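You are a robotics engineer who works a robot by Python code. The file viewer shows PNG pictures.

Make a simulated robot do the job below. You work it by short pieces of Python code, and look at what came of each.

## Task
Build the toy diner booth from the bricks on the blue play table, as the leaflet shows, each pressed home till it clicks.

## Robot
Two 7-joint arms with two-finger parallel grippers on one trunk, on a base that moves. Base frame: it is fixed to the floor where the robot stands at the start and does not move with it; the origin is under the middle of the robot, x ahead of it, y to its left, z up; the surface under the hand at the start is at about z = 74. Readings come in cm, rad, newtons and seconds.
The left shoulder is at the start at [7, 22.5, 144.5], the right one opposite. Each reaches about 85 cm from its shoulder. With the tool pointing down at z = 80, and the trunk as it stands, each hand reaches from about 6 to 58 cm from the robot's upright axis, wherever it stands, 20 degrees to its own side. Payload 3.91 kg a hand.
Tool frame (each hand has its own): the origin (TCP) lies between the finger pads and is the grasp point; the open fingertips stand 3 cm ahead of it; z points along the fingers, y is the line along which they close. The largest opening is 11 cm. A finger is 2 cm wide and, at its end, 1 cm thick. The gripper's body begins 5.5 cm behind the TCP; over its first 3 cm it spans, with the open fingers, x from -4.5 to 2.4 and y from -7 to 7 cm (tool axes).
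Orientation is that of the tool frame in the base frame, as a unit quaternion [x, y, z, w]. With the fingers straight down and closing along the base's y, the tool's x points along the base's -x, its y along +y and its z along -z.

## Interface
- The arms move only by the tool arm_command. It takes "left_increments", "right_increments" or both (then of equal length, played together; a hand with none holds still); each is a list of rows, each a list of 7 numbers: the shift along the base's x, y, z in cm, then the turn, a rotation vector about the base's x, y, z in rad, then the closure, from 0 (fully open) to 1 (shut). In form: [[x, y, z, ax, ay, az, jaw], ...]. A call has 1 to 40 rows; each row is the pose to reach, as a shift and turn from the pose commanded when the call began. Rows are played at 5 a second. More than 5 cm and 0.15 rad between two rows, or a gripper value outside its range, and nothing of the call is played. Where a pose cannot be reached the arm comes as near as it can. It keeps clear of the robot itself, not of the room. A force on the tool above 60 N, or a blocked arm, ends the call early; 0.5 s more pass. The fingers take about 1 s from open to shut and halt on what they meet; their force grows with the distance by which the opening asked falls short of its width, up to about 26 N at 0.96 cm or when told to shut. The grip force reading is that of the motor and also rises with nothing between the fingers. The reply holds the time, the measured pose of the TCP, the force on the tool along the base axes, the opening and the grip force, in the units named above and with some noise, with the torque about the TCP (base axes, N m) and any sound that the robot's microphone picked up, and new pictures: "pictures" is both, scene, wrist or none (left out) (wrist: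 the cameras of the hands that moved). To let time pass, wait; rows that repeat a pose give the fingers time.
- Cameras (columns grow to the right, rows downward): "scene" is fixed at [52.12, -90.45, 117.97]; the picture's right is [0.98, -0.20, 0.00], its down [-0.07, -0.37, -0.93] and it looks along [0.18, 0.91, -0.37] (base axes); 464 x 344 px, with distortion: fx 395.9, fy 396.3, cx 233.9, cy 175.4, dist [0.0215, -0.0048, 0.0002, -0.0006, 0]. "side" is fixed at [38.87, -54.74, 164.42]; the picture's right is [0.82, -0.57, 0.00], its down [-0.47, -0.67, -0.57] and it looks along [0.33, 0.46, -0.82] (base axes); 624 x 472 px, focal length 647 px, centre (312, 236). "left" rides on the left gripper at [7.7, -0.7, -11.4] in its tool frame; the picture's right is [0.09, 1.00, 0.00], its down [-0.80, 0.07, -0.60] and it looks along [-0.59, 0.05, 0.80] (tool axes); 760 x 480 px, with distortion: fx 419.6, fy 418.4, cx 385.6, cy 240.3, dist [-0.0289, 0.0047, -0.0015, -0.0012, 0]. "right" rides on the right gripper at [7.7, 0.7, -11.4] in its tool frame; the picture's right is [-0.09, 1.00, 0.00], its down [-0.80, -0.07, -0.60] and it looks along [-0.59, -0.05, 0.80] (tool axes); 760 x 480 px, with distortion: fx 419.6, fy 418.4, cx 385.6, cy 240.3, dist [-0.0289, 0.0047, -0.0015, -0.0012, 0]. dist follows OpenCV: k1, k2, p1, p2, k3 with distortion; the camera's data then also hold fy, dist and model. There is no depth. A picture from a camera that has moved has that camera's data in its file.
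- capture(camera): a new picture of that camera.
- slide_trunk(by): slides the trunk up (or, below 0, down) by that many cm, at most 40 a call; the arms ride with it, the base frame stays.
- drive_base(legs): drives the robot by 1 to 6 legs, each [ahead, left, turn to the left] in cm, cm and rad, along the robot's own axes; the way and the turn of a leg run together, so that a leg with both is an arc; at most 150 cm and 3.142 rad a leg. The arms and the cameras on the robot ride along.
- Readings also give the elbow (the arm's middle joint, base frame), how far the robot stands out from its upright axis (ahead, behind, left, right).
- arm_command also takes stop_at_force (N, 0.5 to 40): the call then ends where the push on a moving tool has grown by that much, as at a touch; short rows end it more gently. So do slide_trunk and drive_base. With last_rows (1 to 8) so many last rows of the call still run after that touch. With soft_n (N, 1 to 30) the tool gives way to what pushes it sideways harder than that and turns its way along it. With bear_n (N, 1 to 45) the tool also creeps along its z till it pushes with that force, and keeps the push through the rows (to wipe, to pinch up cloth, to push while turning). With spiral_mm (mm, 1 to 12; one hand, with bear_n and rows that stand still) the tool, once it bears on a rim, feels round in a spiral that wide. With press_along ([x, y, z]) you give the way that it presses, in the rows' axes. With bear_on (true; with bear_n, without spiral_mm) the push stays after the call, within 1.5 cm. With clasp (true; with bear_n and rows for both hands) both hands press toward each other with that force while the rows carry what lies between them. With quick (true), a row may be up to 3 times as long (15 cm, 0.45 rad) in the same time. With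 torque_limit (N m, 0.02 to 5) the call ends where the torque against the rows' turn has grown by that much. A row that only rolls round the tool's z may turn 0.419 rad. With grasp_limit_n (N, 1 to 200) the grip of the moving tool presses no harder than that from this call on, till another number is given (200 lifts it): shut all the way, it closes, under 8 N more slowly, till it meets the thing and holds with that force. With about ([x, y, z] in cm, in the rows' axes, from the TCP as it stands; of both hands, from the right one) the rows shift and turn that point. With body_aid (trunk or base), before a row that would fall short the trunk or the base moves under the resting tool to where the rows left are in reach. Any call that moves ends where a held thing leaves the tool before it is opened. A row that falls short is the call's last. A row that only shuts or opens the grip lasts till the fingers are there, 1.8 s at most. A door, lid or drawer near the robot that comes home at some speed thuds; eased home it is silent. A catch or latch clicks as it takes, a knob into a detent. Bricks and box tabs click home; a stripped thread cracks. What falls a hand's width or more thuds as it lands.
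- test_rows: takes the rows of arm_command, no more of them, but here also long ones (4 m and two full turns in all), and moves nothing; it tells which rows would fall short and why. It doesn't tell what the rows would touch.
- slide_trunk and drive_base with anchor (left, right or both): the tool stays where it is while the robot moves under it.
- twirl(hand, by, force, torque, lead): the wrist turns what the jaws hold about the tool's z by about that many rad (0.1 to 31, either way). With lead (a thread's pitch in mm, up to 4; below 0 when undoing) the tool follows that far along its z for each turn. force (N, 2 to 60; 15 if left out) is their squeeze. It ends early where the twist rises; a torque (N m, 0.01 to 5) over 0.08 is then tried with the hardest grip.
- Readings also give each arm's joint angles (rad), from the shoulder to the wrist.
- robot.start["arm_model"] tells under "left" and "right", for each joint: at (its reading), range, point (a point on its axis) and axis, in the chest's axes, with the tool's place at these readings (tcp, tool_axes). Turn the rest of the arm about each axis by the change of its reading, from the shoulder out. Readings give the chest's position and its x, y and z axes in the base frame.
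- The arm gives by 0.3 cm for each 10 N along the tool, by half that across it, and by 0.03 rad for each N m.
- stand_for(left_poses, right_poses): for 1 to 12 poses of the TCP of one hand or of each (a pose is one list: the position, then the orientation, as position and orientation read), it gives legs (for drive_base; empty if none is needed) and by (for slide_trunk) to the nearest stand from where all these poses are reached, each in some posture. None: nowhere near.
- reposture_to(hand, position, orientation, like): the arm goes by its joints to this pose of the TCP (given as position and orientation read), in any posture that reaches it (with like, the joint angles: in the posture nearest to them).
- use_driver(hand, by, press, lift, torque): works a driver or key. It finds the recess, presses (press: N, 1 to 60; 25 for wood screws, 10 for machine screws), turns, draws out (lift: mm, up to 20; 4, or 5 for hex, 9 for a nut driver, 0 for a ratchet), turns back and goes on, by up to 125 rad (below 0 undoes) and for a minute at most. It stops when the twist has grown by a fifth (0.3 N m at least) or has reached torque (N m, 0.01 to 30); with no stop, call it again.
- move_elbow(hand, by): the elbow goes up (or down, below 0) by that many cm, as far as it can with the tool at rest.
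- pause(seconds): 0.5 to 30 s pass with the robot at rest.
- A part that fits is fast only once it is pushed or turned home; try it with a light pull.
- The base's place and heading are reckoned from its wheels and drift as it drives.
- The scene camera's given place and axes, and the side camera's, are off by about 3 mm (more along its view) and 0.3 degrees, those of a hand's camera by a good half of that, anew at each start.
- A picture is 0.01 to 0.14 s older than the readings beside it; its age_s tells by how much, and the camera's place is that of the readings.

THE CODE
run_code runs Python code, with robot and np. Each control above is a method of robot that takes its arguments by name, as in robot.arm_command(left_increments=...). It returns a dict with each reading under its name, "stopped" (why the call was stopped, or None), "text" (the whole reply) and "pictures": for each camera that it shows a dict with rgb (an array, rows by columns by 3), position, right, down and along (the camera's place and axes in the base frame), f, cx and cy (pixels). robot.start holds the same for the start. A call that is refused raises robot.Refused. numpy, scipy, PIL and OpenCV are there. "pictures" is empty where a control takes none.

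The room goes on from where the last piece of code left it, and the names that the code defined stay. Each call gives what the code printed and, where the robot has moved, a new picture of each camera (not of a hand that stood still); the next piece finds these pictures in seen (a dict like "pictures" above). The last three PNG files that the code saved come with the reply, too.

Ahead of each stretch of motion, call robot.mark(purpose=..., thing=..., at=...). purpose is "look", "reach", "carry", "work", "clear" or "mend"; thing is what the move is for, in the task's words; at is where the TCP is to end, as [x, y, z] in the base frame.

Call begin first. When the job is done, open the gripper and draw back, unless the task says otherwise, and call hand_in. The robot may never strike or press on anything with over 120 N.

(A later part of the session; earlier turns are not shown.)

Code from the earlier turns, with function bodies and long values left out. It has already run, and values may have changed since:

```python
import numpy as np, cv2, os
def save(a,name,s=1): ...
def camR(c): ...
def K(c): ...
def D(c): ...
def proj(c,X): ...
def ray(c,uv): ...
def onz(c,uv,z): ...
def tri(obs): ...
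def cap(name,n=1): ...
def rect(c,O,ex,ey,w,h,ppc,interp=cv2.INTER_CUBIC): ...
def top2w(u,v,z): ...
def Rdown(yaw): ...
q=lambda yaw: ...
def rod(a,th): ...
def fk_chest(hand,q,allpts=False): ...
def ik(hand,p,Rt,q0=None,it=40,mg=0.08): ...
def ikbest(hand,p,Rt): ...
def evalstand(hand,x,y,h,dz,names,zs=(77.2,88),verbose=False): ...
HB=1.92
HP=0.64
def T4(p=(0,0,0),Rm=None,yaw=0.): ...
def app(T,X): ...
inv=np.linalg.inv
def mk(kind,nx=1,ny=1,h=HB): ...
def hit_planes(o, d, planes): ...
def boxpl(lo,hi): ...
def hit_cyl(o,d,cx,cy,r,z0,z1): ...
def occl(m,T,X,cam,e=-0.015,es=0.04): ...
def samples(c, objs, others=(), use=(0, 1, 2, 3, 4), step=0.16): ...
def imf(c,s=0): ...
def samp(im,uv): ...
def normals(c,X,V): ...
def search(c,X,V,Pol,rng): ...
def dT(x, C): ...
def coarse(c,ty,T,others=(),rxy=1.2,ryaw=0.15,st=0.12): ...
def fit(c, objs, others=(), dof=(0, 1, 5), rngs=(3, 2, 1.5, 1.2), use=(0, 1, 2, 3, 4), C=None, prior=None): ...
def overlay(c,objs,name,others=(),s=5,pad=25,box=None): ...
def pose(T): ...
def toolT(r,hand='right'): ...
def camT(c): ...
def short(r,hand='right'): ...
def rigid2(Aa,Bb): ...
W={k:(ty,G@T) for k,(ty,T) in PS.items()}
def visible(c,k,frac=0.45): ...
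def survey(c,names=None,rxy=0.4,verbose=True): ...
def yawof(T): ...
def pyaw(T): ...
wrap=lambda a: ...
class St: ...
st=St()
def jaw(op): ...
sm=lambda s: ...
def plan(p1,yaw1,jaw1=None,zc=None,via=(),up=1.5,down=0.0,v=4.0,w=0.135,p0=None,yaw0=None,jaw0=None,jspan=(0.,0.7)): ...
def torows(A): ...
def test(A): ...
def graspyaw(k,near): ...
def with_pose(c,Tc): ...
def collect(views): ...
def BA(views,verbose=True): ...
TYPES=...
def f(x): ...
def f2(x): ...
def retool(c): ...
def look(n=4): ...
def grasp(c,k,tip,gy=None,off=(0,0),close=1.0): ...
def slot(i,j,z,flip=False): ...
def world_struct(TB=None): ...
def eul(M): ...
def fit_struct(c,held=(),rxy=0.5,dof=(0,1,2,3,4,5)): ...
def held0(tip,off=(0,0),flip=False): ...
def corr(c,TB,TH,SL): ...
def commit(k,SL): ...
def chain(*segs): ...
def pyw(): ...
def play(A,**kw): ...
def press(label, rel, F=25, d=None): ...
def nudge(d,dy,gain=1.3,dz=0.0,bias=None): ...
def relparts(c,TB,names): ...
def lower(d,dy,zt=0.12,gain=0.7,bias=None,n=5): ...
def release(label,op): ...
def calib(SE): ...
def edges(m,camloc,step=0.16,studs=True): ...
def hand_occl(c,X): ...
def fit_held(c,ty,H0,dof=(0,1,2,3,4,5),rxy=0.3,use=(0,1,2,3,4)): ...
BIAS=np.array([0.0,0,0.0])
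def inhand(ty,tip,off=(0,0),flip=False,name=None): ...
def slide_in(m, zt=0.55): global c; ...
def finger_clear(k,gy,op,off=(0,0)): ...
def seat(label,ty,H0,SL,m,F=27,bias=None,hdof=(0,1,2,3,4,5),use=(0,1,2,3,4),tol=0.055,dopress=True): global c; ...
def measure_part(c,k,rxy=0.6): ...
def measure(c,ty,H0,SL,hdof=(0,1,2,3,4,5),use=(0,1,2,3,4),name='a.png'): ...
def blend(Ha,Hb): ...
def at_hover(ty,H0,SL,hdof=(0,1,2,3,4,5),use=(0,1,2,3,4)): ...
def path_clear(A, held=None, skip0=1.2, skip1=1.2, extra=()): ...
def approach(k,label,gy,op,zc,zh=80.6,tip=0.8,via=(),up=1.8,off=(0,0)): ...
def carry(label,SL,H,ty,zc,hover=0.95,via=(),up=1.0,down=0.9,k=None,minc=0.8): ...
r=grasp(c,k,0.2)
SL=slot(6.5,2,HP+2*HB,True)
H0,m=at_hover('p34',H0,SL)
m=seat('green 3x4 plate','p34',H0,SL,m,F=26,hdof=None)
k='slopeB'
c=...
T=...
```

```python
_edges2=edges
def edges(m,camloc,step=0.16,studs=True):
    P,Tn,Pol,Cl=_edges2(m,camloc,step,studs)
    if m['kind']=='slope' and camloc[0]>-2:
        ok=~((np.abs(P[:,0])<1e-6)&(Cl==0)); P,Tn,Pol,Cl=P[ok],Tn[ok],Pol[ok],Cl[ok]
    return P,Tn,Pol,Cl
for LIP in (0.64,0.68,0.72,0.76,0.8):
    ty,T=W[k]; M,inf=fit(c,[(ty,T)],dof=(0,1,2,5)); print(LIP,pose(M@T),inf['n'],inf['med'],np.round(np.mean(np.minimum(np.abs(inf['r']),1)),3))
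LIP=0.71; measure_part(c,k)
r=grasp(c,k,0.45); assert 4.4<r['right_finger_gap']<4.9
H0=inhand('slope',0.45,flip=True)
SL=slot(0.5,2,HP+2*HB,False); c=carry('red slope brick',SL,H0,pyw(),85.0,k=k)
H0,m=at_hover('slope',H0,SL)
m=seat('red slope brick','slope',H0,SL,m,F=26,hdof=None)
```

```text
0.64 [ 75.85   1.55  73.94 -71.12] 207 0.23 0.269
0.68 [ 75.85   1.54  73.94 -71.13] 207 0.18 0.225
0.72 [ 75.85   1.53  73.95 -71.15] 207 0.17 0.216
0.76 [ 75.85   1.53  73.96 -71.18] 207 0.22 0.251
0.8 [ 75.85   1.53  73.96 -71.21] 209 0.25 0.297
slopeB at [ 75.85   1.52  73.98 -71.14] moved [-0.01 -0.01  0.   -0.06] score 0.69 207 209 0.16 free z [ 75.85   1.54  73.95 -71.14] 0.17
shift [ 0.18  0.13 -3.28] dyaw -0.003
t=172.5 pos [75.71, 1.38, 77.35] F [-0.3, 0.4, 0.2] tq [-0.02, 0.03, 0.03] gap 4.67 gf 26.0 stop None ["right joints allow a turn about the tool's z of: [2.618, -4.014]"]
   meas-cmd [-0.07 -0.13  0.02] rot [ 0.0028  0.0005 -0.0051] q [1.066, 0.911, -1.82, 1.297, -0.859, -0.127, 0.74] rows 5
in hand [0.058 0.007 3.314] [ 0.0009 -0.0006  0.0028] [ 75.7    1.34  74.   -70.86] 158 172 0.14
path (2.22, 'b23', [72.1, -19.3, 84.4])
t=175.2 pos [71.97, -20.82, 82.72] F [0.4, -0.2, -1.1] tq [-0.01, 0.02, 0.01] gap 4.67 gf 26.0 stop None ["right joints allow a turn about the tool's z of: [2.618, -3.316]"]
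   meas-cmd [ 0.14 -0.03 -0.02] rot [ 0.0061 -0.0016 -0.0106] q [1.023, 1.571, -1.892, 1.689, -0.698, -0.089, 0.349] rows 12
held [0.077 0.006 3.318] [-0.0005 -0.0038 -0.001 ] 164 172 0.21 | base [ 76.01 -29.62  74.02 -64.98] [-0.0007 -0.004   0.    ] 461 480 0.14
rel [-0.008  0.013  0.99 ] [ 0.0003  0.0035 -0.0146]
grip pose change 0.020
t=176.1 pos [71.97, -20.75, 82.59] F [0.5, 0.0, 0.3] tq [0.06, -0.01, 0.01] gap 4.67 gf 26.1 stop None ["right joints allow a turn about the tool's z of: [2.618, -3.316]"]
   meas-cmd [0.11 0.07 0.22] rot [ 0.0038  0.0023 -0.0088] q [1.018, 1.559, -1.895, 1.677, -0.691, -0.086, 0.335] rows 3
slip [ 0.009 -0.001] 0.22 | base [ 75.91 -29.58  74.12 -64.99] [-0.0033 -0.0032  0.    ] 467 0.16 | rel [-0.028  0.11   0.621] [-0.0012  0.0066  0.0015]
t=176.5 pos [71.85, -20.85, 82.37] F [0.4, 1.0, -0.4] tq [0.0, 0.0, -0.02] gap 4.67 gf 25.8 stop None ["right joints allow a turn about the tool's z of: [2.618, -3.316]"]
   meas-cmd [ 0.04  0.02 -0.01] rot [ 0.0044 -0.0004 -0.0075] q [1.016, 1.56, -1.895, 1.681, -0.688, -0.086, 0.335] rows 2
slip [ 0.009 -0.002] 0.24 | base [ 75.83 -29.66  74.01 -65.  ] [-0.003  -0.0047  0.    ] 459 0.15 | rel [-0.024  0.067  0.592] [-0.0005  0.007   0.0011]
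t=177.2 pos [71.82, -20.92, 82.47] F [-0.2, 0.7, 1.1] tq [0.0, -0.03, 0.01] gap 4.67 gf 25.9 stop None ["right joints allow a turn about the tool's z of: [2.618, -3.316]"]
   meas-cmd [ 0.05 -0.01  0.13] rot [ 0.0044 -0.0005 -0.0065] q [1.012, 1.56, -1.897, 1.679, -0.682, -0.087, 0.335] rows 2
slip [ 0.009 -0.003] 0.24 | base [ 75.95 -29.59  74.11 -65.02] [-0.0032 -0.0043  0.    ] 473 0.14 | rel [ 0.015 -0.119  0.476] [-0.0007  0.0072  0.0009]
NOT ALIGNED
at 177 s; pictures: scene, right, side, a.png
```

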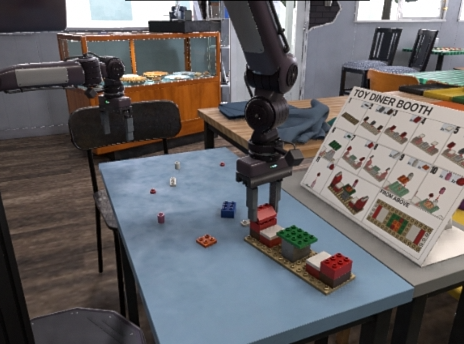

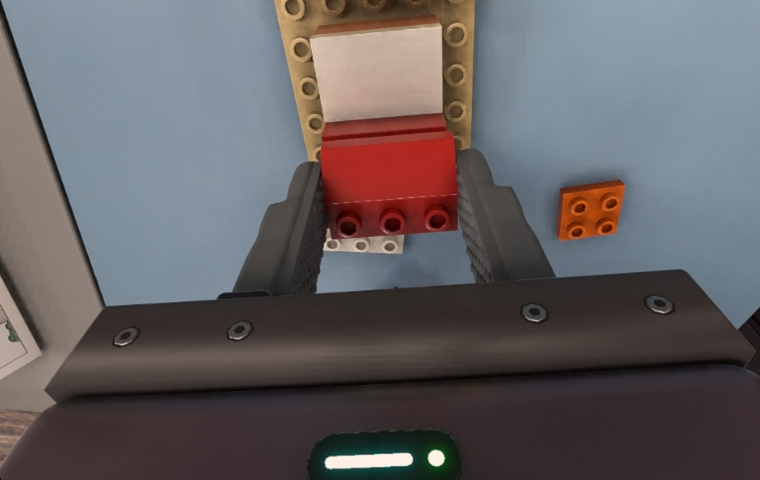

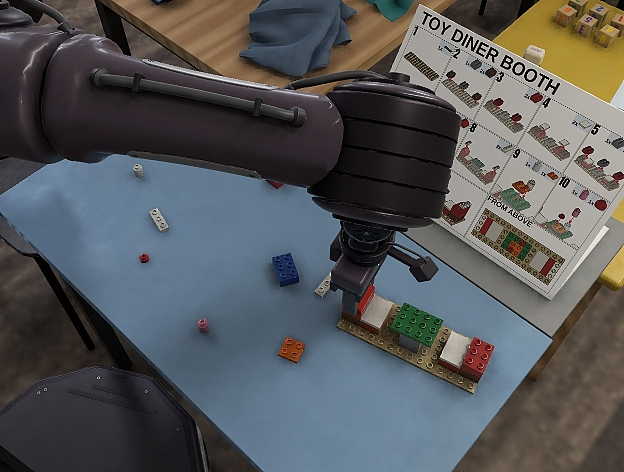

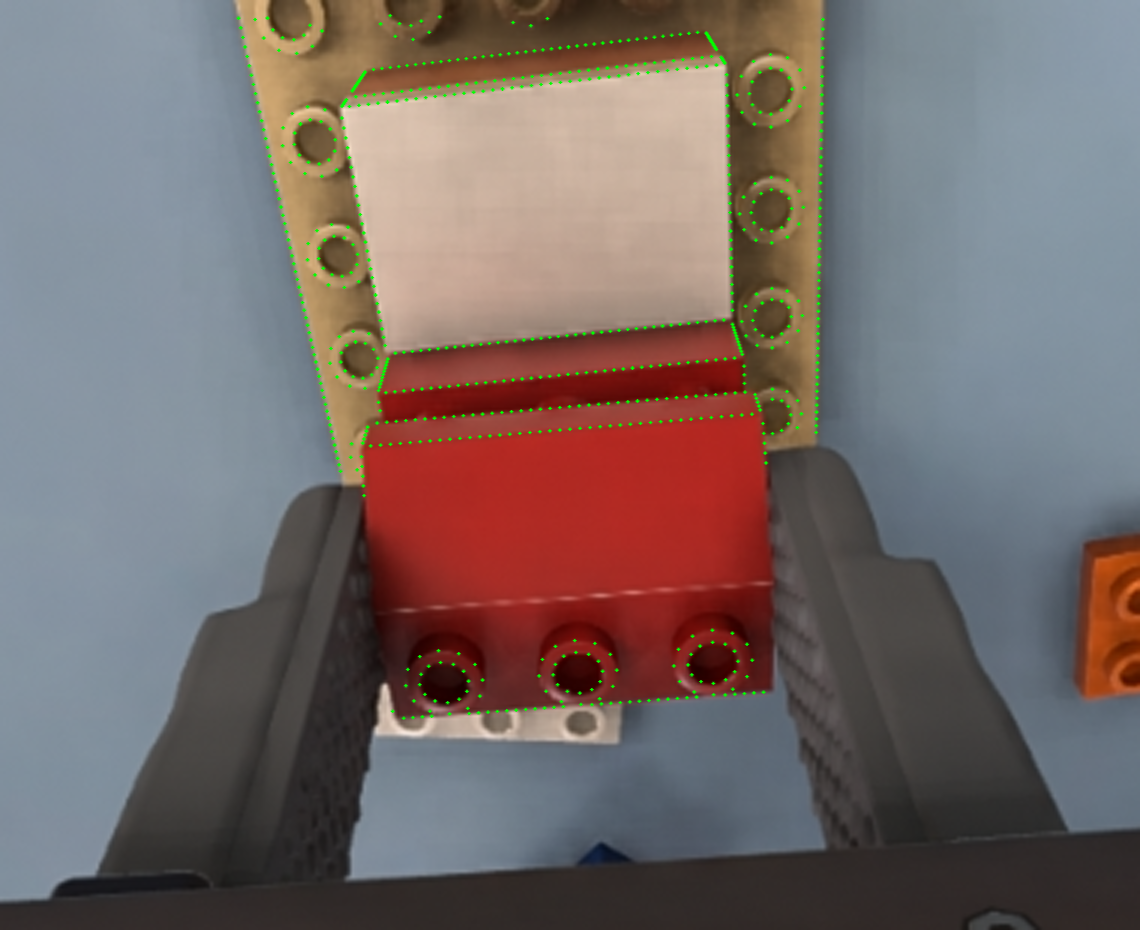

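```python
def seat(label,ty,H0,SL,m,F=27,bias=None,hdof=None,use=(0,1,2,3,4),tol=0.055,dopress=True,g0=0.85,zmax=0.39):
    global c
    b=BIAS if bias is None else np.array(bias); d,dy,rel,TH,TB=m
    err=lambda rel:np.hypot(*(rel[:2,3]-b[:2]))
    def again():
        global c
        c=look(); return measure(c,ty,H0,SL,hdof=hdof,use=use,name=None)
    rd=TYPES[ty]['kind']=='round'
    for it in range(3):
        if err(rel)<(tol if it==0 else 0.075) and (rd or abs(dy)<0.018): break
        zt=max(min(0.64,rel[2,3]-b[2]-0.04),0.53)
        lower(d,0 if rd else dy,zt=zt,gain=g0 if it==0 else 0.65,bias=b,n=3 if it==0 else 2); d,dy,rel,TH,TB=again()
    if err(rel)>0.09: print('NOT ALIGNED'); return d,dy,rel,TH,TB
    lower(d,0 if rd else dy,zt=0.16,gain=0.6,bias=b,n=4); d,dy,rel,TH,TB=again()
    if not (err(rel)<0.065 and rel[2,3]-b[2]<zmax): print('NOT ENTERED'); return d,dy,rel,TH,TB
    if dopress:
        r=press(label,rel,F); print('HEARD',r.get('heard')); d,dy,rel,TH,TB=again()
    return d,dy,rel,TH,TB
m=seat('red slope brick','slope',H0,SL,m,F=26,g0=0.65)
```

```text
t=178.1 pos [71.74, -20.7, 82.39] F [-0.8, 0.0, 0.8] tq [0.0, 0.0, 0.0] gap 4.67 gf 25.8 stop None ["right joints allow a turn about the tool's z of: [2.618, -3.316]"]
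   meas-cmd [-0.11  0.17 -0.04] rot [ 0.0038  0.0023 -0.006 ] q [1.014, 1.559, -1.894, 1.681, -0.689, -0.087, 0.337] rows 3
slip [ 0.009 -0.003] 0.23 | base [ 75.93 -29.51  74.1  -64.95] [-0.003  -0.0037  0.    ] 453 0.15 | rel [-0.032 -0.044  0.565] [-0.0015  0.0065  0.001 ]
t=179.0 pos [71.93, -20.74, 82.17] F [-0.4, -1.1, 5.4] tq [-0.02, 0.05, 0.02] gap 4.67 gf 26.4 stop None ["right joints allow a turn about the tool's z of: [2.618, -3.316]"]
   meas-cmd [0.07 0.09 0.16] rot [ 0.0044 -0.0005 -0.0054] q [1.009, 1.552, -1.897, 1.67, -0.681, -0.086, 0.337] rows 4
slip [ 0.009 -0.003] 0.23 | base [ 76.03 -29.54  74.02 -65.1 ] [-0.0014 -0.0027  0.    ] 435 0.13 | rel [-0.    -0.004  0.34 ] [-0.0003  0.0033  0.0025]
t=180.0 pos [71.84, -20.9, 81.77] F [-1.6, -2.7, 23.2] tq [-0.04, 0.19, 0.0] gap 4.67 gf 25.6 stop None ["right joints allow a turn about the tool's z of: [2.618, -3.316]", 'heard: click']
   meas-cmd [-0.02 -0.07  0.7 ] rot [ 0.0028  0.0006 -0.0054] q [1.0, 1.534, -1.899, 1.648, -0.672, -0.075, 0.337] rows 4
HEARD click
slip [ 0.008 -0.002] 0.21 | base [ 75.89 -29.64  74.   -65.07] [-0.0009 -0.003   0.    ] 438 0.13 | rel [ 0.    -0.001 -0.014] [-0.0015  0.0028  0.0019]
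at 180 s; pictures: scene, right, side
```

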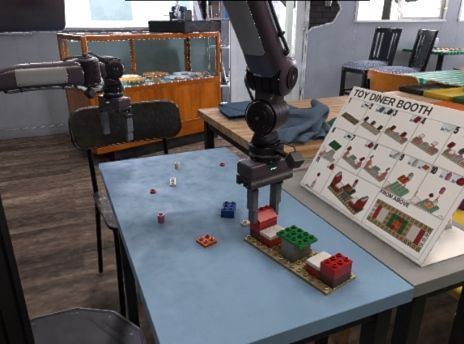

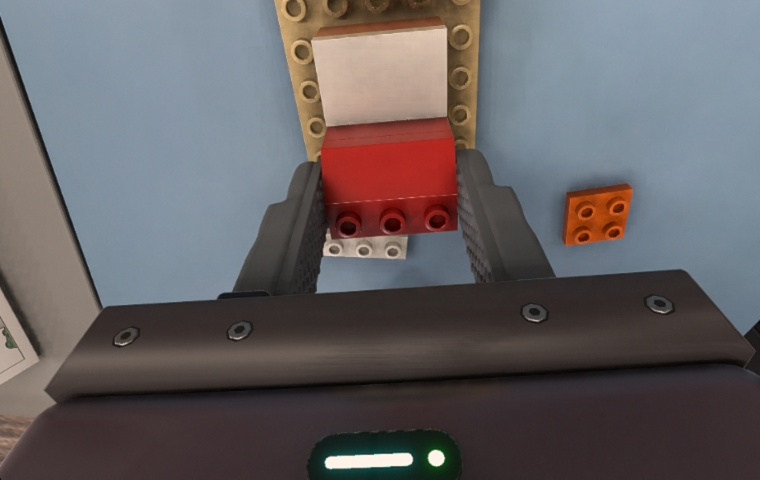

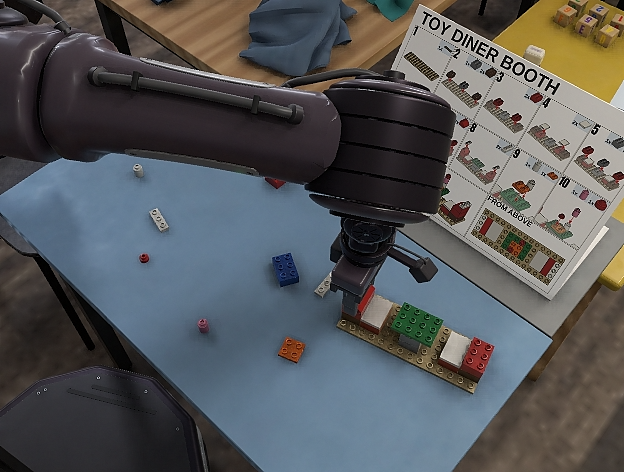

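```python
commit('slopeB',SL)
release('red slope brick',7.0)
k='slopeA'; c=approach(k,'red slope brick',graspyaw(k,1.9),7.0,85.5,tip=0.5,up=2.2)
print('facing',np.degrees(pyaw(W[k][1])),np.degrees(st.yaw))
r=grasp(c,k,0.55); assert 4.4<r['right_finger_gap']<4.9
H0=inhand('slope',0.5,name='b.png')
SL=slot(12.5,2,HP+2*HB,True); c=carry('red slope brick',SL,H0,pyw()+0.006,86.0,k=k)
H0,m=at_hover('slope',H0,SL)
m=seat('red slope brick','slope',H0,SL,m,F=26)
```

```text
t=180.9 pos [71.74, -20.85, 81.6] F [-0.3, -0.1, 0.2] tq [0.01, -0.02, -0.01] gap 6.98 gf 0.1 stop None ["right joints allow a turn about the tool's z of: [2.618, -3.316]"]
   meas-cmd [-0.12 -0.02 -0.19] rot [ 0.0038  0.0023 -0.0054] q [0.997, 1.539, -1.895, 1.66, -0.672, -0.084, 0.34] rows 2
finger clearance (14.16, 'blue') path (1.01, 'slope', [72.1, -19.4, 84.8])
t=183.7 pos [77.35, 8.72, 80.67] F [-0.2, 0.3, -0.1] tq [0.01, -0.02, 0.02] gap 6.98 gf 0.0 stop None ["right joints allow a turn about the tool's z of: [2.269, -4.363]"]
   meas-cmd [-0.06 -0.05  0.07] rot [-0.0002  0.0028 -0.0057] q [1.141, 0.747, -1.761, 1.168, -1.004, -0.106, 0.953] rows 12
slopeA at [77.63  8.77 74.   99.73] moved [0.22 0.   0.   0.16] score 0.70 250 254 0.21 free z [77.63  8.8  73.93 99.68] 0.15
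facing 99.68139246801032 99.57040693639634
shift [ 0.23  0.09 -3.12] dyaw 0.008
t=186.2 pos [77.66, 8.89, 77.38] F [-0.9, 0.0, 0.5] tq [-0.01, 0.01, 0.01] gap 4.68 gf 26.1 stop None ["right joints allow a turn about the tool's z of: [5.411, -4.363]"]
   meas-cmd [ 0.04  0.04 -0.12] rot [ 0.0056  0.0005 -0.0065] q [1.086, 0.684, -1.77, 1.051, -0.937, -0.082, 0.901] rows 5
in hand [0.069 0.009 3.433] [-0.0011  0.0032 -0.0011] [77.66  8.78 74.   99.64] 215 219 0.2
path (2.35, 'slope', [79.1, -20.9, 86.0])
t=190.4 pos [79.98, -38.16, 82.84] F [-0.6, -0.2, -0.2] tq [0.01, 0.01, 0.0] gap 4.68 gf 26.2 stop None ["right joints allow a turn about the tool's z of: [2.967, -2.967]"]
   meas-cmd [ 0.07  0.12 -0.02] rot [-0.0017  0.0011 -0.0064] q [0.885, 1.52, -1.909, 1.089, -0.593, 0.374, 0.037] rows 19
held [0.103 0.015 3.376] [ 0.0025  0.0007 -0.0001] 217 219 0.14 | base [ 76.01 -29.49  73.95 -65.09] [-0.0038 -0.005   0.    ] 622 655 0.18
rel [-0.066  0.082  0.959] [ 0.0058 -0.0013 -0.0009]
grip pose change 0.067
t=191.3 pos [79.93, -38.29, 82.63] F [0.5, 0.5, 0.2] tq [0.02, 0.03, -0.02] gap 4.68 gf 26.2 stop None ["right joints allow a turn about the tool's z of: [2.967, -2.967]"]
   meas-cmd [-0.04 -0.11  0.06] rot [-0.0017  0.0011 -0.0072] q [0.878, 1.513, -1.911, 1.082, -0.583, 0.377, 0.042] rows 3
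slip [ 0.001 -0.002] 0.15 | base [ 76.01 -29.62  73.96 -65.12] [-0.0042 -0.005   0.    ] 620 0.18 | rel [-0.04   0.085  0.693] [ 0.0043 -0.0017 -0.0005]
t=192.1 pos [79.94, -38.11, 82.42] F [0.1, -0.9, -0.5] tq [0.0, -0.05, 0.03] gap 4.68 gf 25.7 stop None ["right joints allow a turn about the tool's z of: [2.967, -2.967]"]
   meas-cmd [-0.06  0.05 -0.11] rot [-0.0017  0.0011 -0.0075] q [0.88, 1.508, -1.911, 1.079, -0.585, 0.377, 0.042] rows 2
slip [ 0.001 -0.002] 0.16 | base [ 76.01 -29.55  73.88 -65.12] [-0.0046 -0.0046  0.    ] 635 0.19 | rel [0.027 0.006 0.613] [ 0.0042 -0.0015 -0.0007]
t=193.0 pos [79.94, -38.19, 82.25] F [-0.5, 0.1, 3.0] tq [0.01, 0.01, 0.03] gap 4.68 gf 26.0 stop None ["right joints allow a turn about the tool's z of: [2.967, -3.142]"]
   meas-cmd [-0.06 -0.03  0.2 ] rot [-0.0017  0.0011 -0.0079] q [0.869, 1.497, -1.913, 1.066, -0.574, 0.382, 0.049] rows 4
slip [ 0.001 -0.002] 0.16 | base [ 76.03 -29.54  73.97 -65.12] [-0.0019 -0.0046  0.    ] 550 0.16 | rel [-0.007  0.004  0.322] [0.0052 0.0013 0.    ]
t=194.0 pos [79.98, -38.17, 81.78] F [-1.6, 1.5, 17.9] tq [0.06, 0.14, 0.04] gap 4.68 gf 26.2 stop None ["right joints allow a turn about the tool's z of: [2.967, -3.142]", 'heard: click']
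   meas-cmd [-0.02 -0.01  0.72] rot [ 0.      0.     -0.0107] q [0.853, 1.473, -1.918, 1.035, -0.555, 0.403, 0.059] rows 4
HEARD click
slip [-0.    -0.002] 0.17 | base [ 76.02 -29.57  73.98 -65.15] [-0.0002 -0.0047  0.    ] 521 0.16 | rel [-0.009 -0.    -0.022] [ 0.0043  0.0015 -0.0012]
at 194 s; pictures: scene, right, side, b.png, a.png
```

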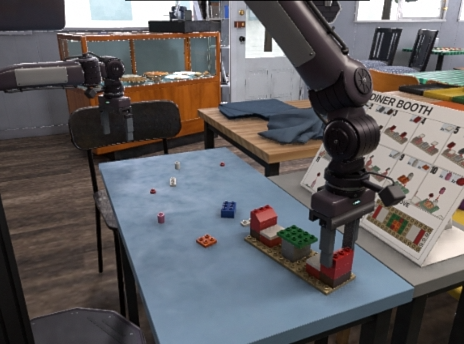

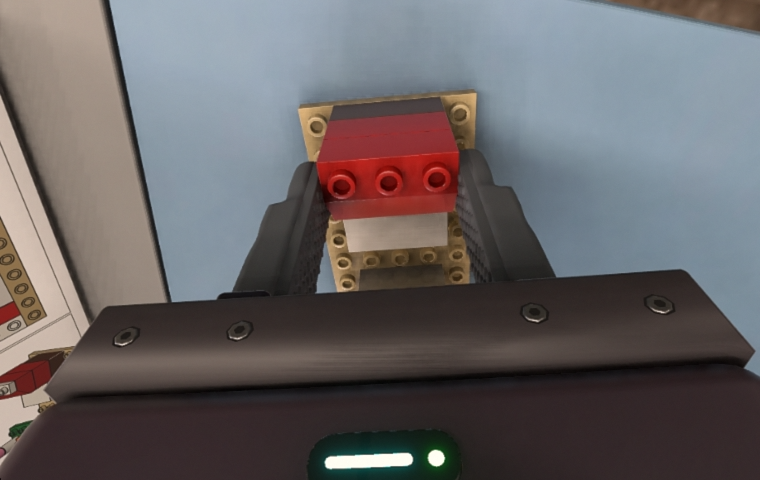

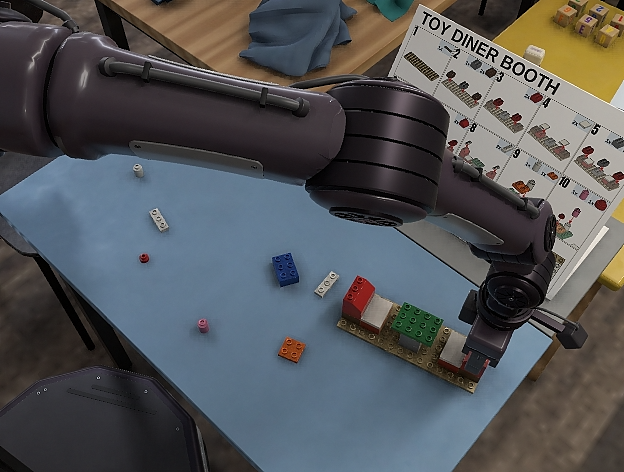

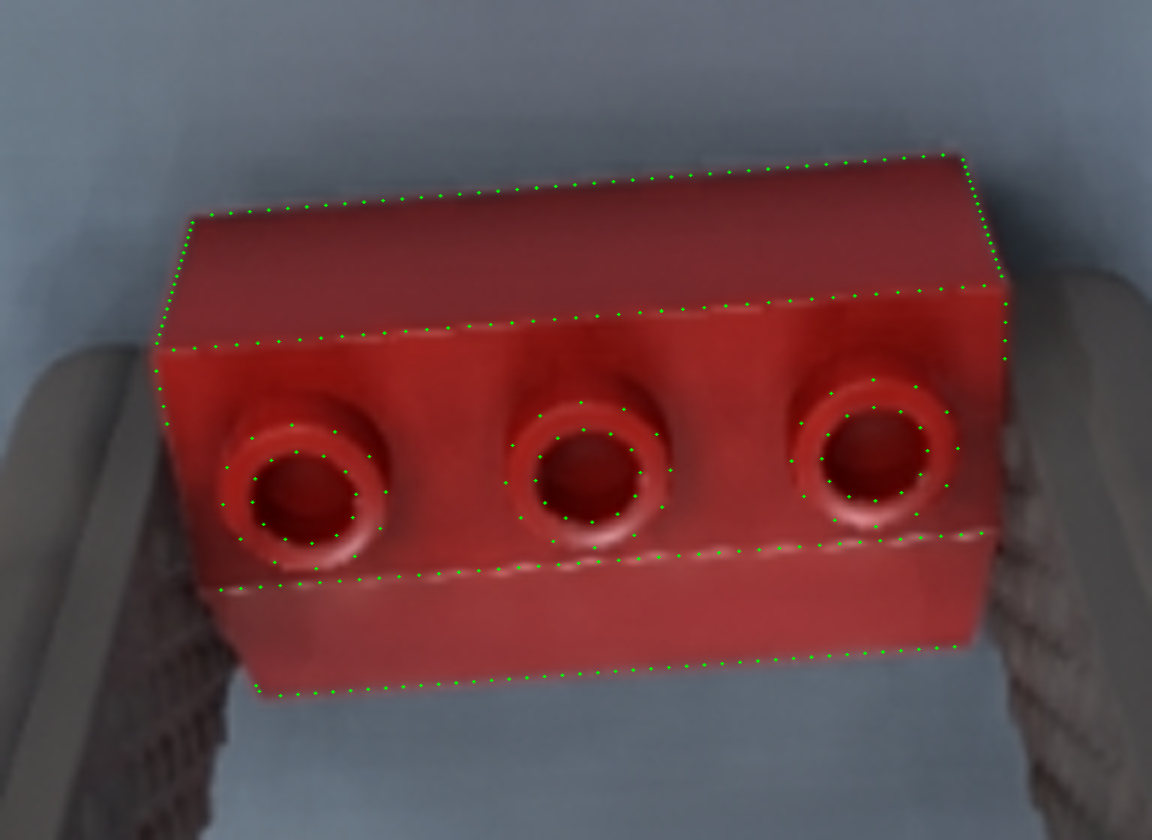

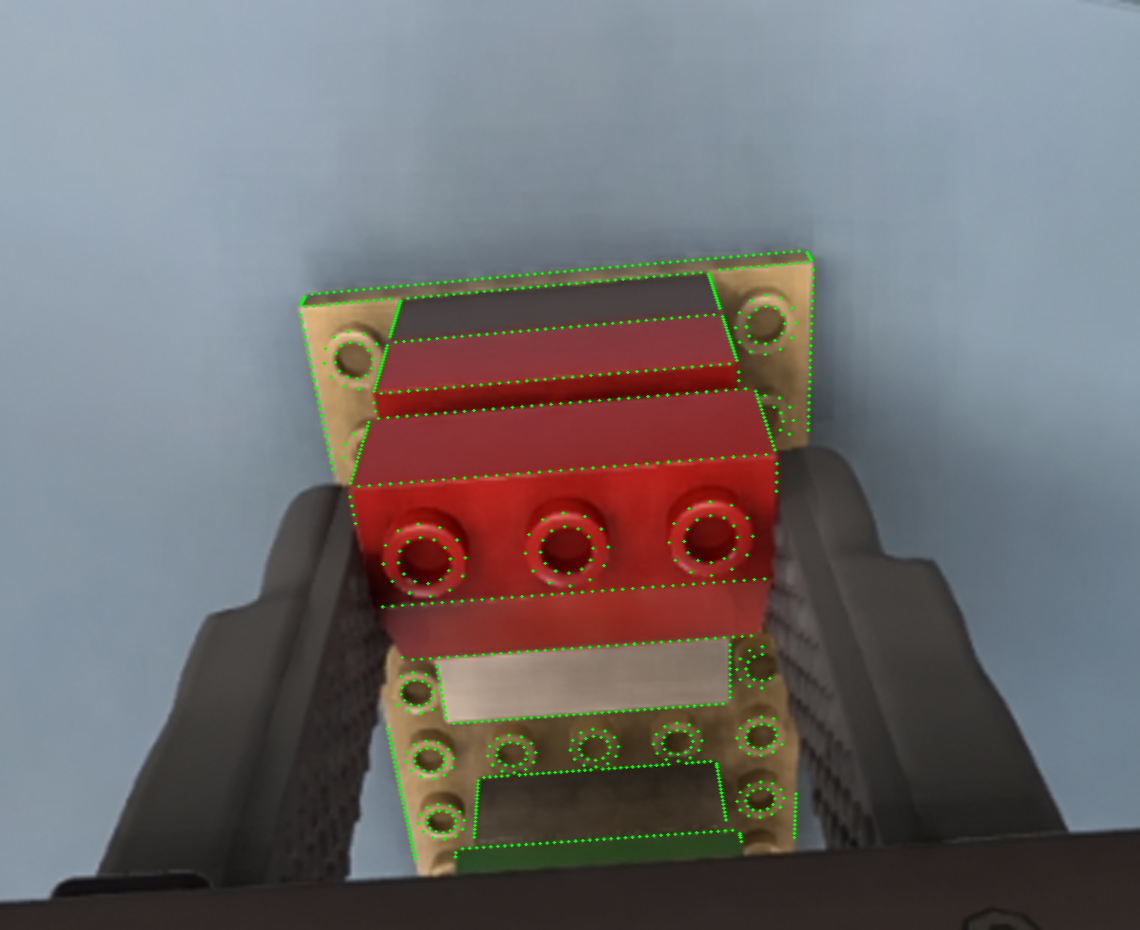

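```python
commit('slopeA',SL)
release('red slope brick',7.0)
k='w13B'; c=approach(k,'white 1x3 plate',graspyaw(k,1.9),6.8,86.0,zh=79.3,tip=0.2,up=2.4)
r=grasp(c,k,0.22); assert 4.4<r['right_finger_gap']<4.9
H0=inhand('p13',0.2,name='b.png')
SL=slot(0,2,HP+3*HB,True); c=carry('white 1x3 plate',SL,H0,pyw()+0.006,85.8,k=k,up=5.5)
H0,m=at_hover('p13',H0,SL)
m=seat('white 1x3 plate','p13',H0,SL,m,F=22)
```

```text
t=194.9 pos [79.97, -38.15, 81.73] F [0.3, 1.3, 0.6] tq [0.03, -0.02, -0.01] gap 6.97 gf 0.1 stop None ["right joints allow a turn about the tool's z of: [2.967, -3.142]"]
   meas-cmd [-0.03  0.01 -0.07] rot [-0.0006  0.0028 -0.0079] q [0.857, 1.487, -1.913, 1.058, -0.562, 0.387, 0.056] rows 2
finger clearance (3.06, 'blue') path (1.47, 'slope', [72.0, -17.8, 85.2])
t=197.5 pos [70.8, -14.27, 79.4] F [-0.2, 0.5, 0.2] tq [0.01, -0.01, 0.0] gap 6.76 gf 0.0 stop None ["right joints allow a turn about the tool's z of: [2.443, -3.665]"]
   meas-cmd [0.12 0.04 0.1 ] rot [ 0.0024  0.0032 -0.0019] q [0.984, 1.377, -1.883, 1.656, -0.686, -0.171, 0.613] rows 11
w13B at [ 70.95 -14.16  74.   -73.08] moved [ 0.27  0.15  0.   -0.12] score 0.75 172 185 0.15 free z [ 70.95 -14.19  74.07 -73.09] 0.1
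shift [ 0.24  0.09 -2.09] dyaw 0.000
t=199.7 pos [70.92, -14.22, 77.16] F [-0.2, 0.4, -0.3] tq [0.01, 0.03, -0.01] gap 4.71 gf 26.1 stop None ["right joints allow a turn about the tool's z of: [2.443, -3.665]"]
   meas-cmd [-0.03 -0.01 -0.07] rot [ 0.      0.     -0.0021] q [0.942, 1.318, -1.888, 1.583, -0.639, -0.159, 0.611] rows 5
in hand [3.000e-03 1.000e-03 3.213e+00] [-0.     -0.0023  0.0017] [ 70.93 -14.22  74.01 107.01] 175 185 0.14
path (1.69, 'slope', [71.5, -18.8, 85.7])
t=201.9 pos [71.65, -20.12, 84.63] F [0.8, -0.7, 0.9] tq [0.0, -0.01, 0.02] gap 4.71 gf 25.9 stop None ["right joints allow a turn about the tool's z of: [2.618, -3.316]"]
   meas-cmd [0.   0.01 0.07] rot [ 0.0045 -0.0005 -0.0078] q [1.0, 1.611, -1.81, 1.752, -0.763, -0.108, 0.354] rows 9
held [1.600e-02 3.000e-03 3.207e+00] [ 0.0009  0.0012 -0.0015] 178 185 0.26 | base [ 76.   -29.59  73.96 -64.97] [ 0.0025 -0.0019 -0.    ] 382 407 0.14
rel [ 0.035 -0.02   1.029] [ 0.0016 -0.0037 -0.0055]
grip pose change 0.014
t=203.0 pos [71.55, -20.22, 83.86] F [0.3, -0.3, 4.8] tq [-0.01, 0.01, -0.01] gap 4.71 gf 25.2 stop None ["right joints allow a turn about the tool's z of: [2.618, -3.316]"]
   meas-cmd [-0.1  -0.07  0.15] rot [ 0.0034 -0.0021 -0.0051] q [0.988, 1.593, -1.817, 1.731, -0.74, -0.106, 0.346] rows 4
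slip [-0. -0.] 0.2 | base [ 75.94 -29.63  74.   -65.11] [ 0.0016 -0.0029 -0.    ] 400 0.14 | rel [-0.002 -0.009  0.303] [ 0.0007 -0.004   0.005 ]
t=204.0 pos [71.66, -20.11, 83.65] F [-1.6, -1.2, 19.9] tq [0.01, 0.09, -0.01] gap 4.71 gf 26.3 stop None ["right joints allow a turn about the tool's z of: [2.618, -3.316]", 'heard: click']
   meas-cmd [0.01 0.04 0.74] rot [ 0.0045 -0.0004 -0.0034] q [0.981, 1.58, -1.82, 1.714, -0.731, -0.098, 0.342] rows 4
HEARD click
slip [-0.001  0.001] 0.2 | base [ 76.05 -29.58  74.02 -65.09] [ 0.0011 -0.0016 -0.    ] 408 0.14 | rel [ 0.002 -0.013 -0.006] [-0.     -0.0046  0.0049]
at 204 s; pictures: scene, right, side, b.png, a.png
```

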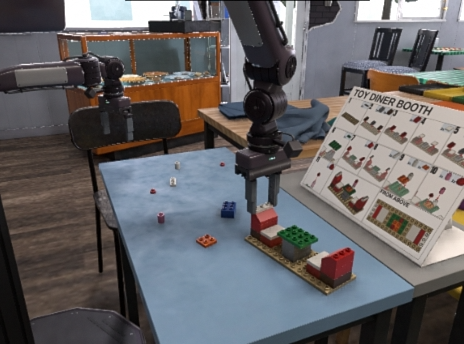

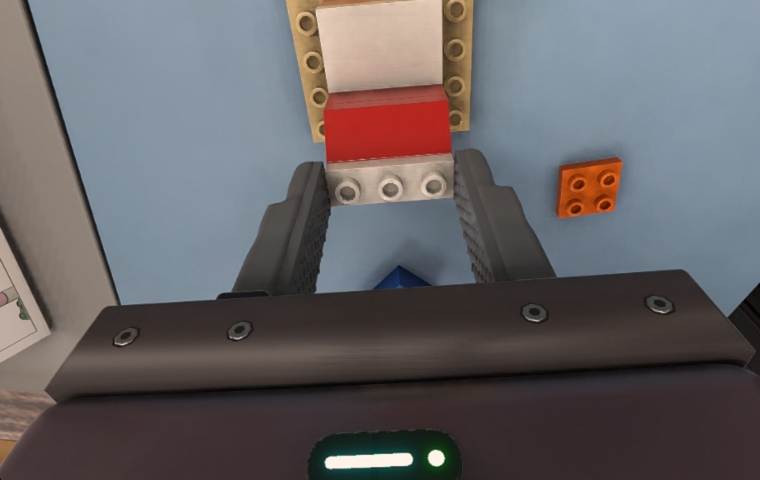

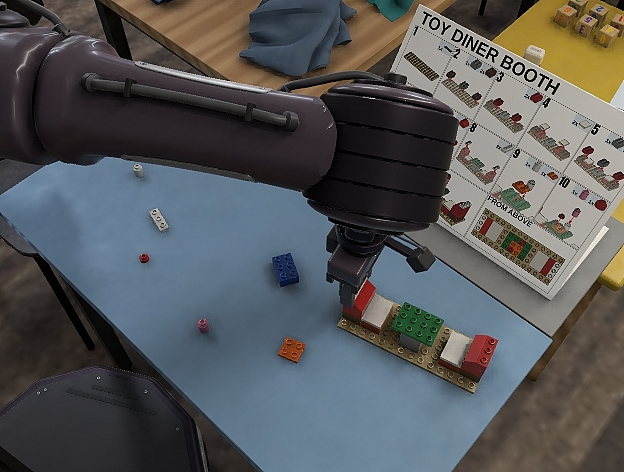

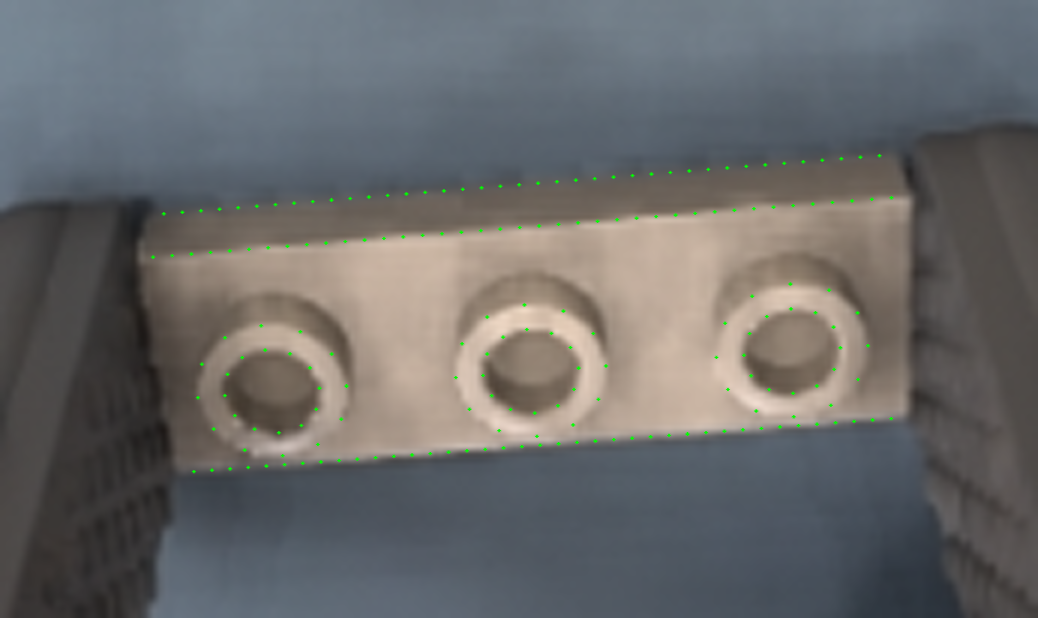

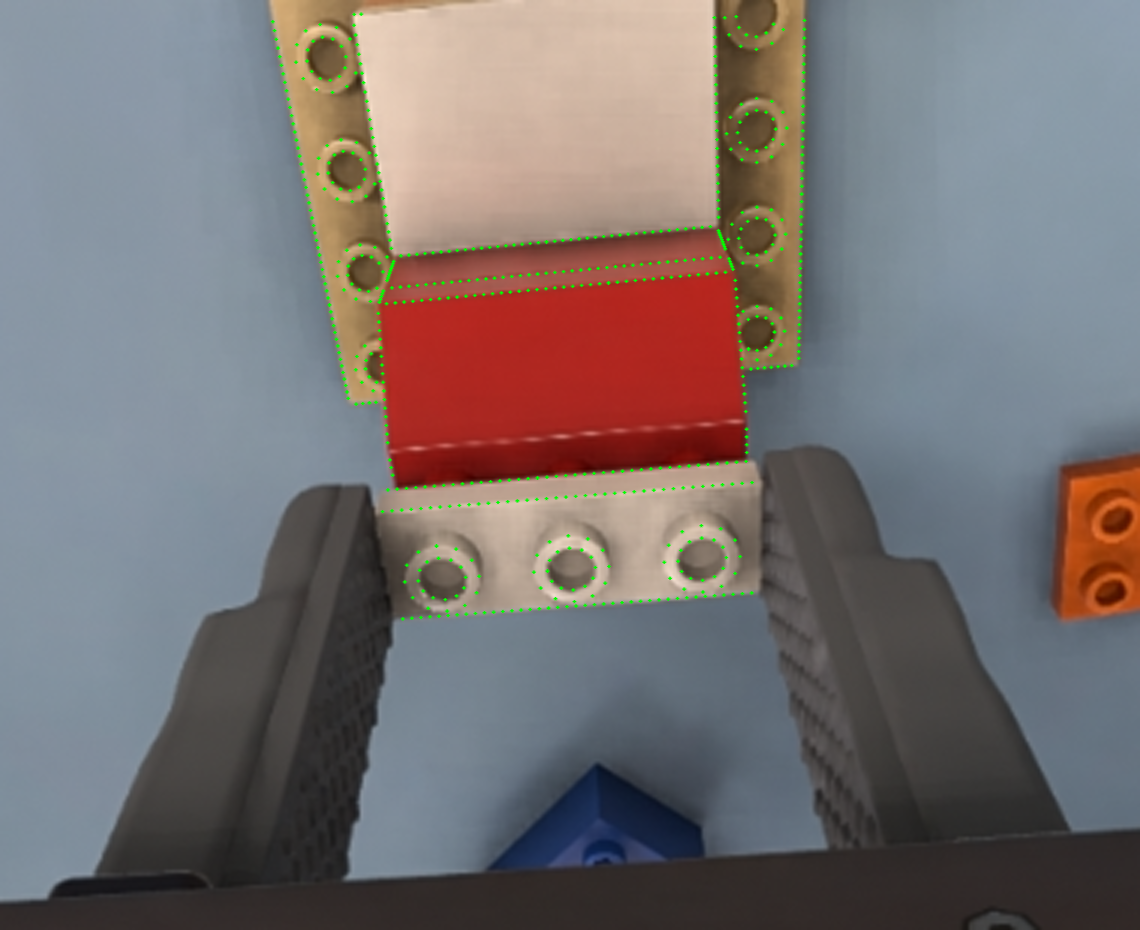

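```python
commit('w13B',SL)
release('white 1x3 plate',6.8)
k='w13A'; c=approach(k,'white 1x3 plate',graspyaw(k,2.8),6.8,86.5,zh=79.3,tip=0.2,up=1.4)
r=grasp(c,k,0.22); assert 4.4<r['right_finger_gap']<4.9
H0=inhand('p13',0.2)
SL=slot(13,2,HP+3*HB,True); c=carry('white 1x3 plate',SL,H0,pyw()+0.006,86.5,k=k,up=1.0)
H0,m=at_hover('p13',H0,SL)
m=seat('white 1x3 plate','p13',H0,SL,m,F=23)
```

```text
t=204.9 pos [71.66, -20.2, 83.74] F [0.3, -0.2, 0.2] tq [-0.01, 0.06, 0.02] gap 6.81 gf 0.1 stop None ["right joints allow a turn about the tool's z of: [2.618, -3.316]"]
   meas-cmd [ 0.01 -0.05  0.07] rot [ 0.0045 -0.0004 -0.0034] q [0.981, 1.588, -1.815, 1.728, -0.737, -0.105, 0.346] rows 2
finger clearance (3.55, 'rr2') path (1.81, 'p13', [71.1, -19.0, 86.0])
t=208.0 pos [54.88, 13.1, 79.36] F [-0.1, 0.2, 0.8] tq [-0.01, 0.01, 0.0] gap 6.81 gf 0.0 stop None ["right joints allow a turn about the tool's z of: [6.283, -3.491]"]
   meas-cmd [-0.11  0.17  0.06] rot [-0.0017  0.0081 -0.0044] q [1.028, 0.627, -1.824, 1.663, -1.016, -0.478, 0.154] rows 14
w13A at [55.25 12.96 74.   -3.61] moved [0.26 0.03 0.   0.38] score 0.73 182 185 0.15 free z [55.22 12.97 73.93 -3.61] 0.12
shift [ 0.37 -0.   -2.2 ] dyaw 0.012
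t=211.2 pos [55.29, 12.95, 77.13] F [-0.1, 0.4, 0.4] tq [0.0, -0.01, 0.03] gap 4.72 gf 26.2 stop None ["right joints allow a turn about the tool's z of: [6.109, -3.491]"]
   meas-cmd [-0.04 -0.02  0.02] rot [ 0.0021  0.0019 -0.0081] q [0.995, 0.606, -1.841, 1.59, -0.951, -0.475, 0.086] rows 5
in hand [-3.60e-02  2.00e-03  3.17e+00] [ 0.0007 -0.0029  0.001 ] [ 55.26  12.93  73.99 176.25] 176 185 0.18
path (1.88, 'p13', [70.5, -18.4, 86.5])
t=216.3 pos [80.5, -39.23, 84.44] F [-0.5, -0.6, 1.2] tq [0.0, -0.03, 0.01] gap 4.72 gf 25.5 stop None ["right joints allow a turn about the tool's z of: [2.967, -2.967]"]
   meas-cmd [ 0.05 -0.19 -0.08] rot [ 0.0011  0.0017 -0.0015] q [0.831, 1.555, -1.792, 1.082, -0.663, 0.384, -0.026] rows 21
held [-2.400e-02  2.000e-03  3.256e+00] [ 0.      0.003  -0.0016] 179 185 0.23 | base [ 76.15 -29.6   73.98 -65.2 ] [-0.0018 -0.0056  0.    ] 758 806 0.17
rel [-0.167  0.075  0.803] [ 0.0057 -0.005   0.0041]
grip pose change 0.087
t=217.0 pos [80.48, -38.91, 84.38] F [0.0, -0.1, -0.7] tq [0.0, 0.0, -0.03] gap 4.72 gf 26.0 stop None ["right joints allow a turn about the tool's z of: [2.967, -2.967]"]
   meas-cmd [0.02 0.03 0.09] rot [-0.0006  0.0028 -0.0062] q [0.829, 1.553, -1.792, 1.086, -0.663, 0.38, -0.014] rows 3
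slip [0.024 0.001] 0.22 | base [ 76.18 -29.64  73.97 -65.16] [-0.0039 -0.0045  0.    ] 741 0.17 | rel [0.072 0.024 0.729] [ 0.0067 -0.0084 -0.0031]
t=217.5 pos [80.48, -38.96, 84.32] F [-0.3, 0.2, -0.3] tq [-0.04, 0.01, 0.02] gap 4.72 gf 25.6 stop None ["right joints allow a turn about the tool's z of: [2.967, -2.967]"]
   meas-cmd [-0.02  0.01  0.09] rot [-0.0006  0.0028 -0.0083] q [0.827, 1.548, -1.792, 1.079, -0.66, 0.384, -0.012] rows 2
slip [0.017 0.001] 0.37 | base [ 76.09 -29.6   74.04 -65.17] [-0.004  -0.0054  0.    ] 737 0.17 | rel [ 0.027 -0.007  0.61 ] [ 0.0068 -0.0081 -0.0036]
t=218.4 pos [80.51, -38.92, 84.0] F [1.2, -1.4, 5.1] tq [0.02, -0.04, -0.02] gap 4.72 gf 26.0 stop None ["right joints allow a turn about the tool's z of: [2.967, -2.967]"]
   meas-cmd [0.01 0.06 0.2 ] rot [ 0.0011  0.0017 -0.0043] q [0.82, 1.539, -1.796, 1.07, -0.648, 0.387, -0.014] rows 4
slip [0.019 0.001] 0.23 | base [ 76.11 -29.53  73.98 -65.07] [ 0.0013 -0.0036  0.    ] 702 0.16 | rel [-0.019 -0.013  0.401] [ 0.0057 -0.0028  0.0008]
NOT ENTERED
at 218 s; pictures: scene, right, side, a.png
```

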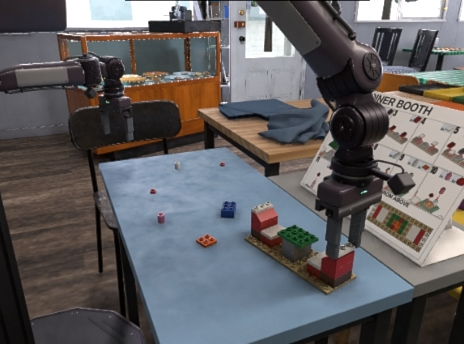

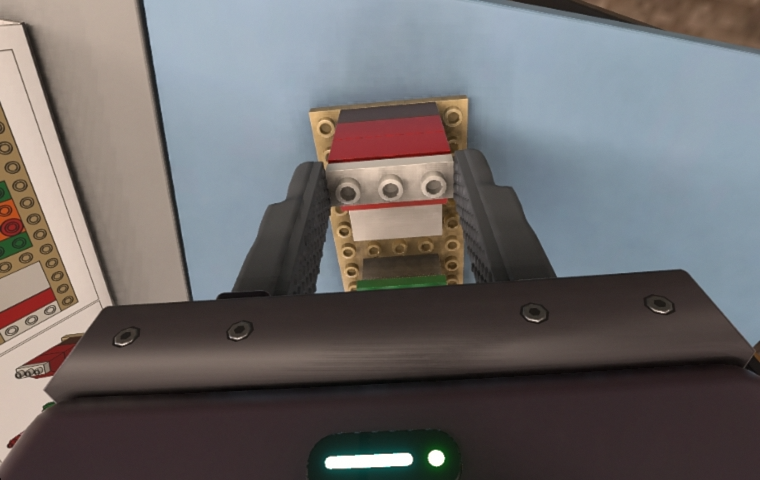

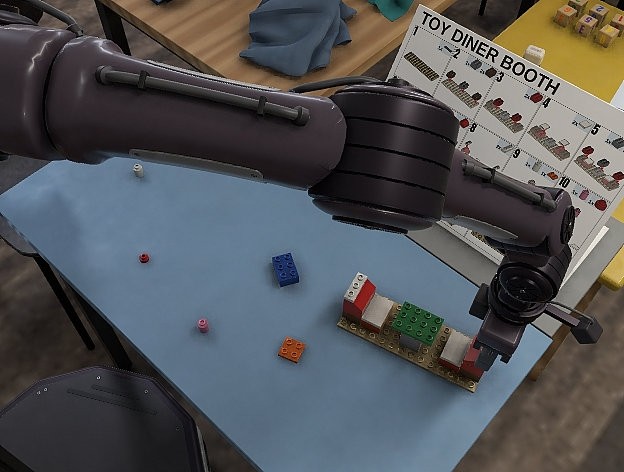

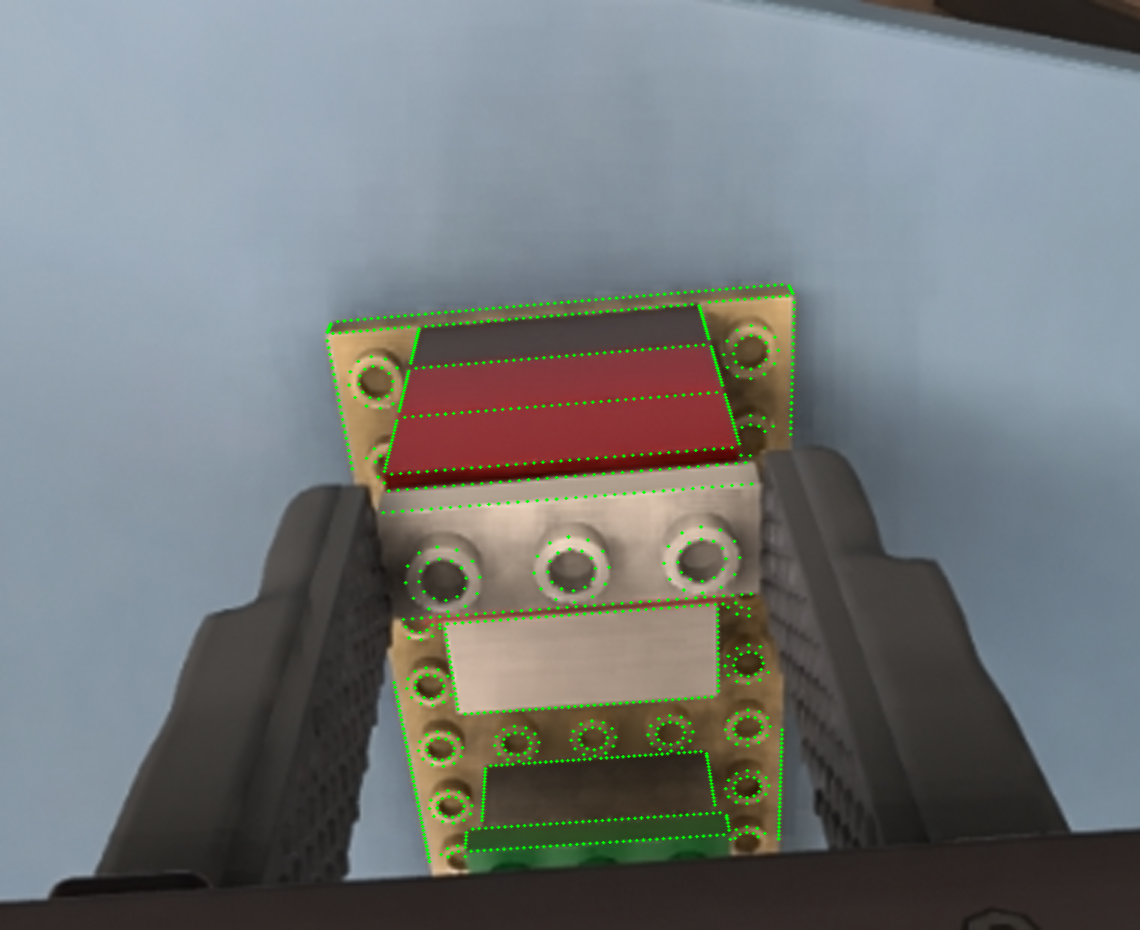

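```python
c=look(10)
for use in ((0,1,2,3,4),(3,4),(0,2)):
    for dof in ((0,1,5),(0,1,2,5)):
        TH,i1=fit_held(c,'p13',H0,dof=dof,use=use,rxy=0.1); TB,i2=fit_struct(c,[('p13',TH)]); rel=inv(TB@SL)@TH
        print(use,dof,np.round((inv(c['tool'])@TH)[:3,3],3),np.round(rel[:3,3],3),i1['med'])
overlay(c,world_struct(TB)+[('p13',c['tool']@H0)],'a.png',s=8,box=(310,100,470,230));
save(c['rgb'][100:230,310:470],'b.png',8)
C=cap('scene',6); save(C['rgb'][220:300,300:380],'c.png',12)
```

```text
(0, 1, 2, 3, 4) (0, 1, 5) [-0.006  0.004  3.213] [-0.043 -0.012  0.4  ] 0.27
(0, 1, 2, 3, 4) (0, 1, 2, 5) [-2.400e-02  3.000e-03  3.248e+00] [-0.024 -0.012  0.365] 0.28
(3, 4) (0, 1, 5) [-0.016  0.005  3.213] [-0.033 -0.011  0.401] 0.18
(3, 4) (0, 1, 2, 5) [-7.400e-02  2.000e-03  3.315e+00] [ 0.025 -0.013  0.299] 0.15
(0, 2) (0, 1, 5) [1.000e-03 1.000e-03 3.213e+00] [-0.049 -0.015  0.4  ] 0.22
(0, 2) (0, 1, 2, 5) [-1.000e-03  0.000e+00  3.217e+00] [-0.047 -0.015  0.396] 0.22
at 218 s; pictures: a.png, b.png, c.png
```

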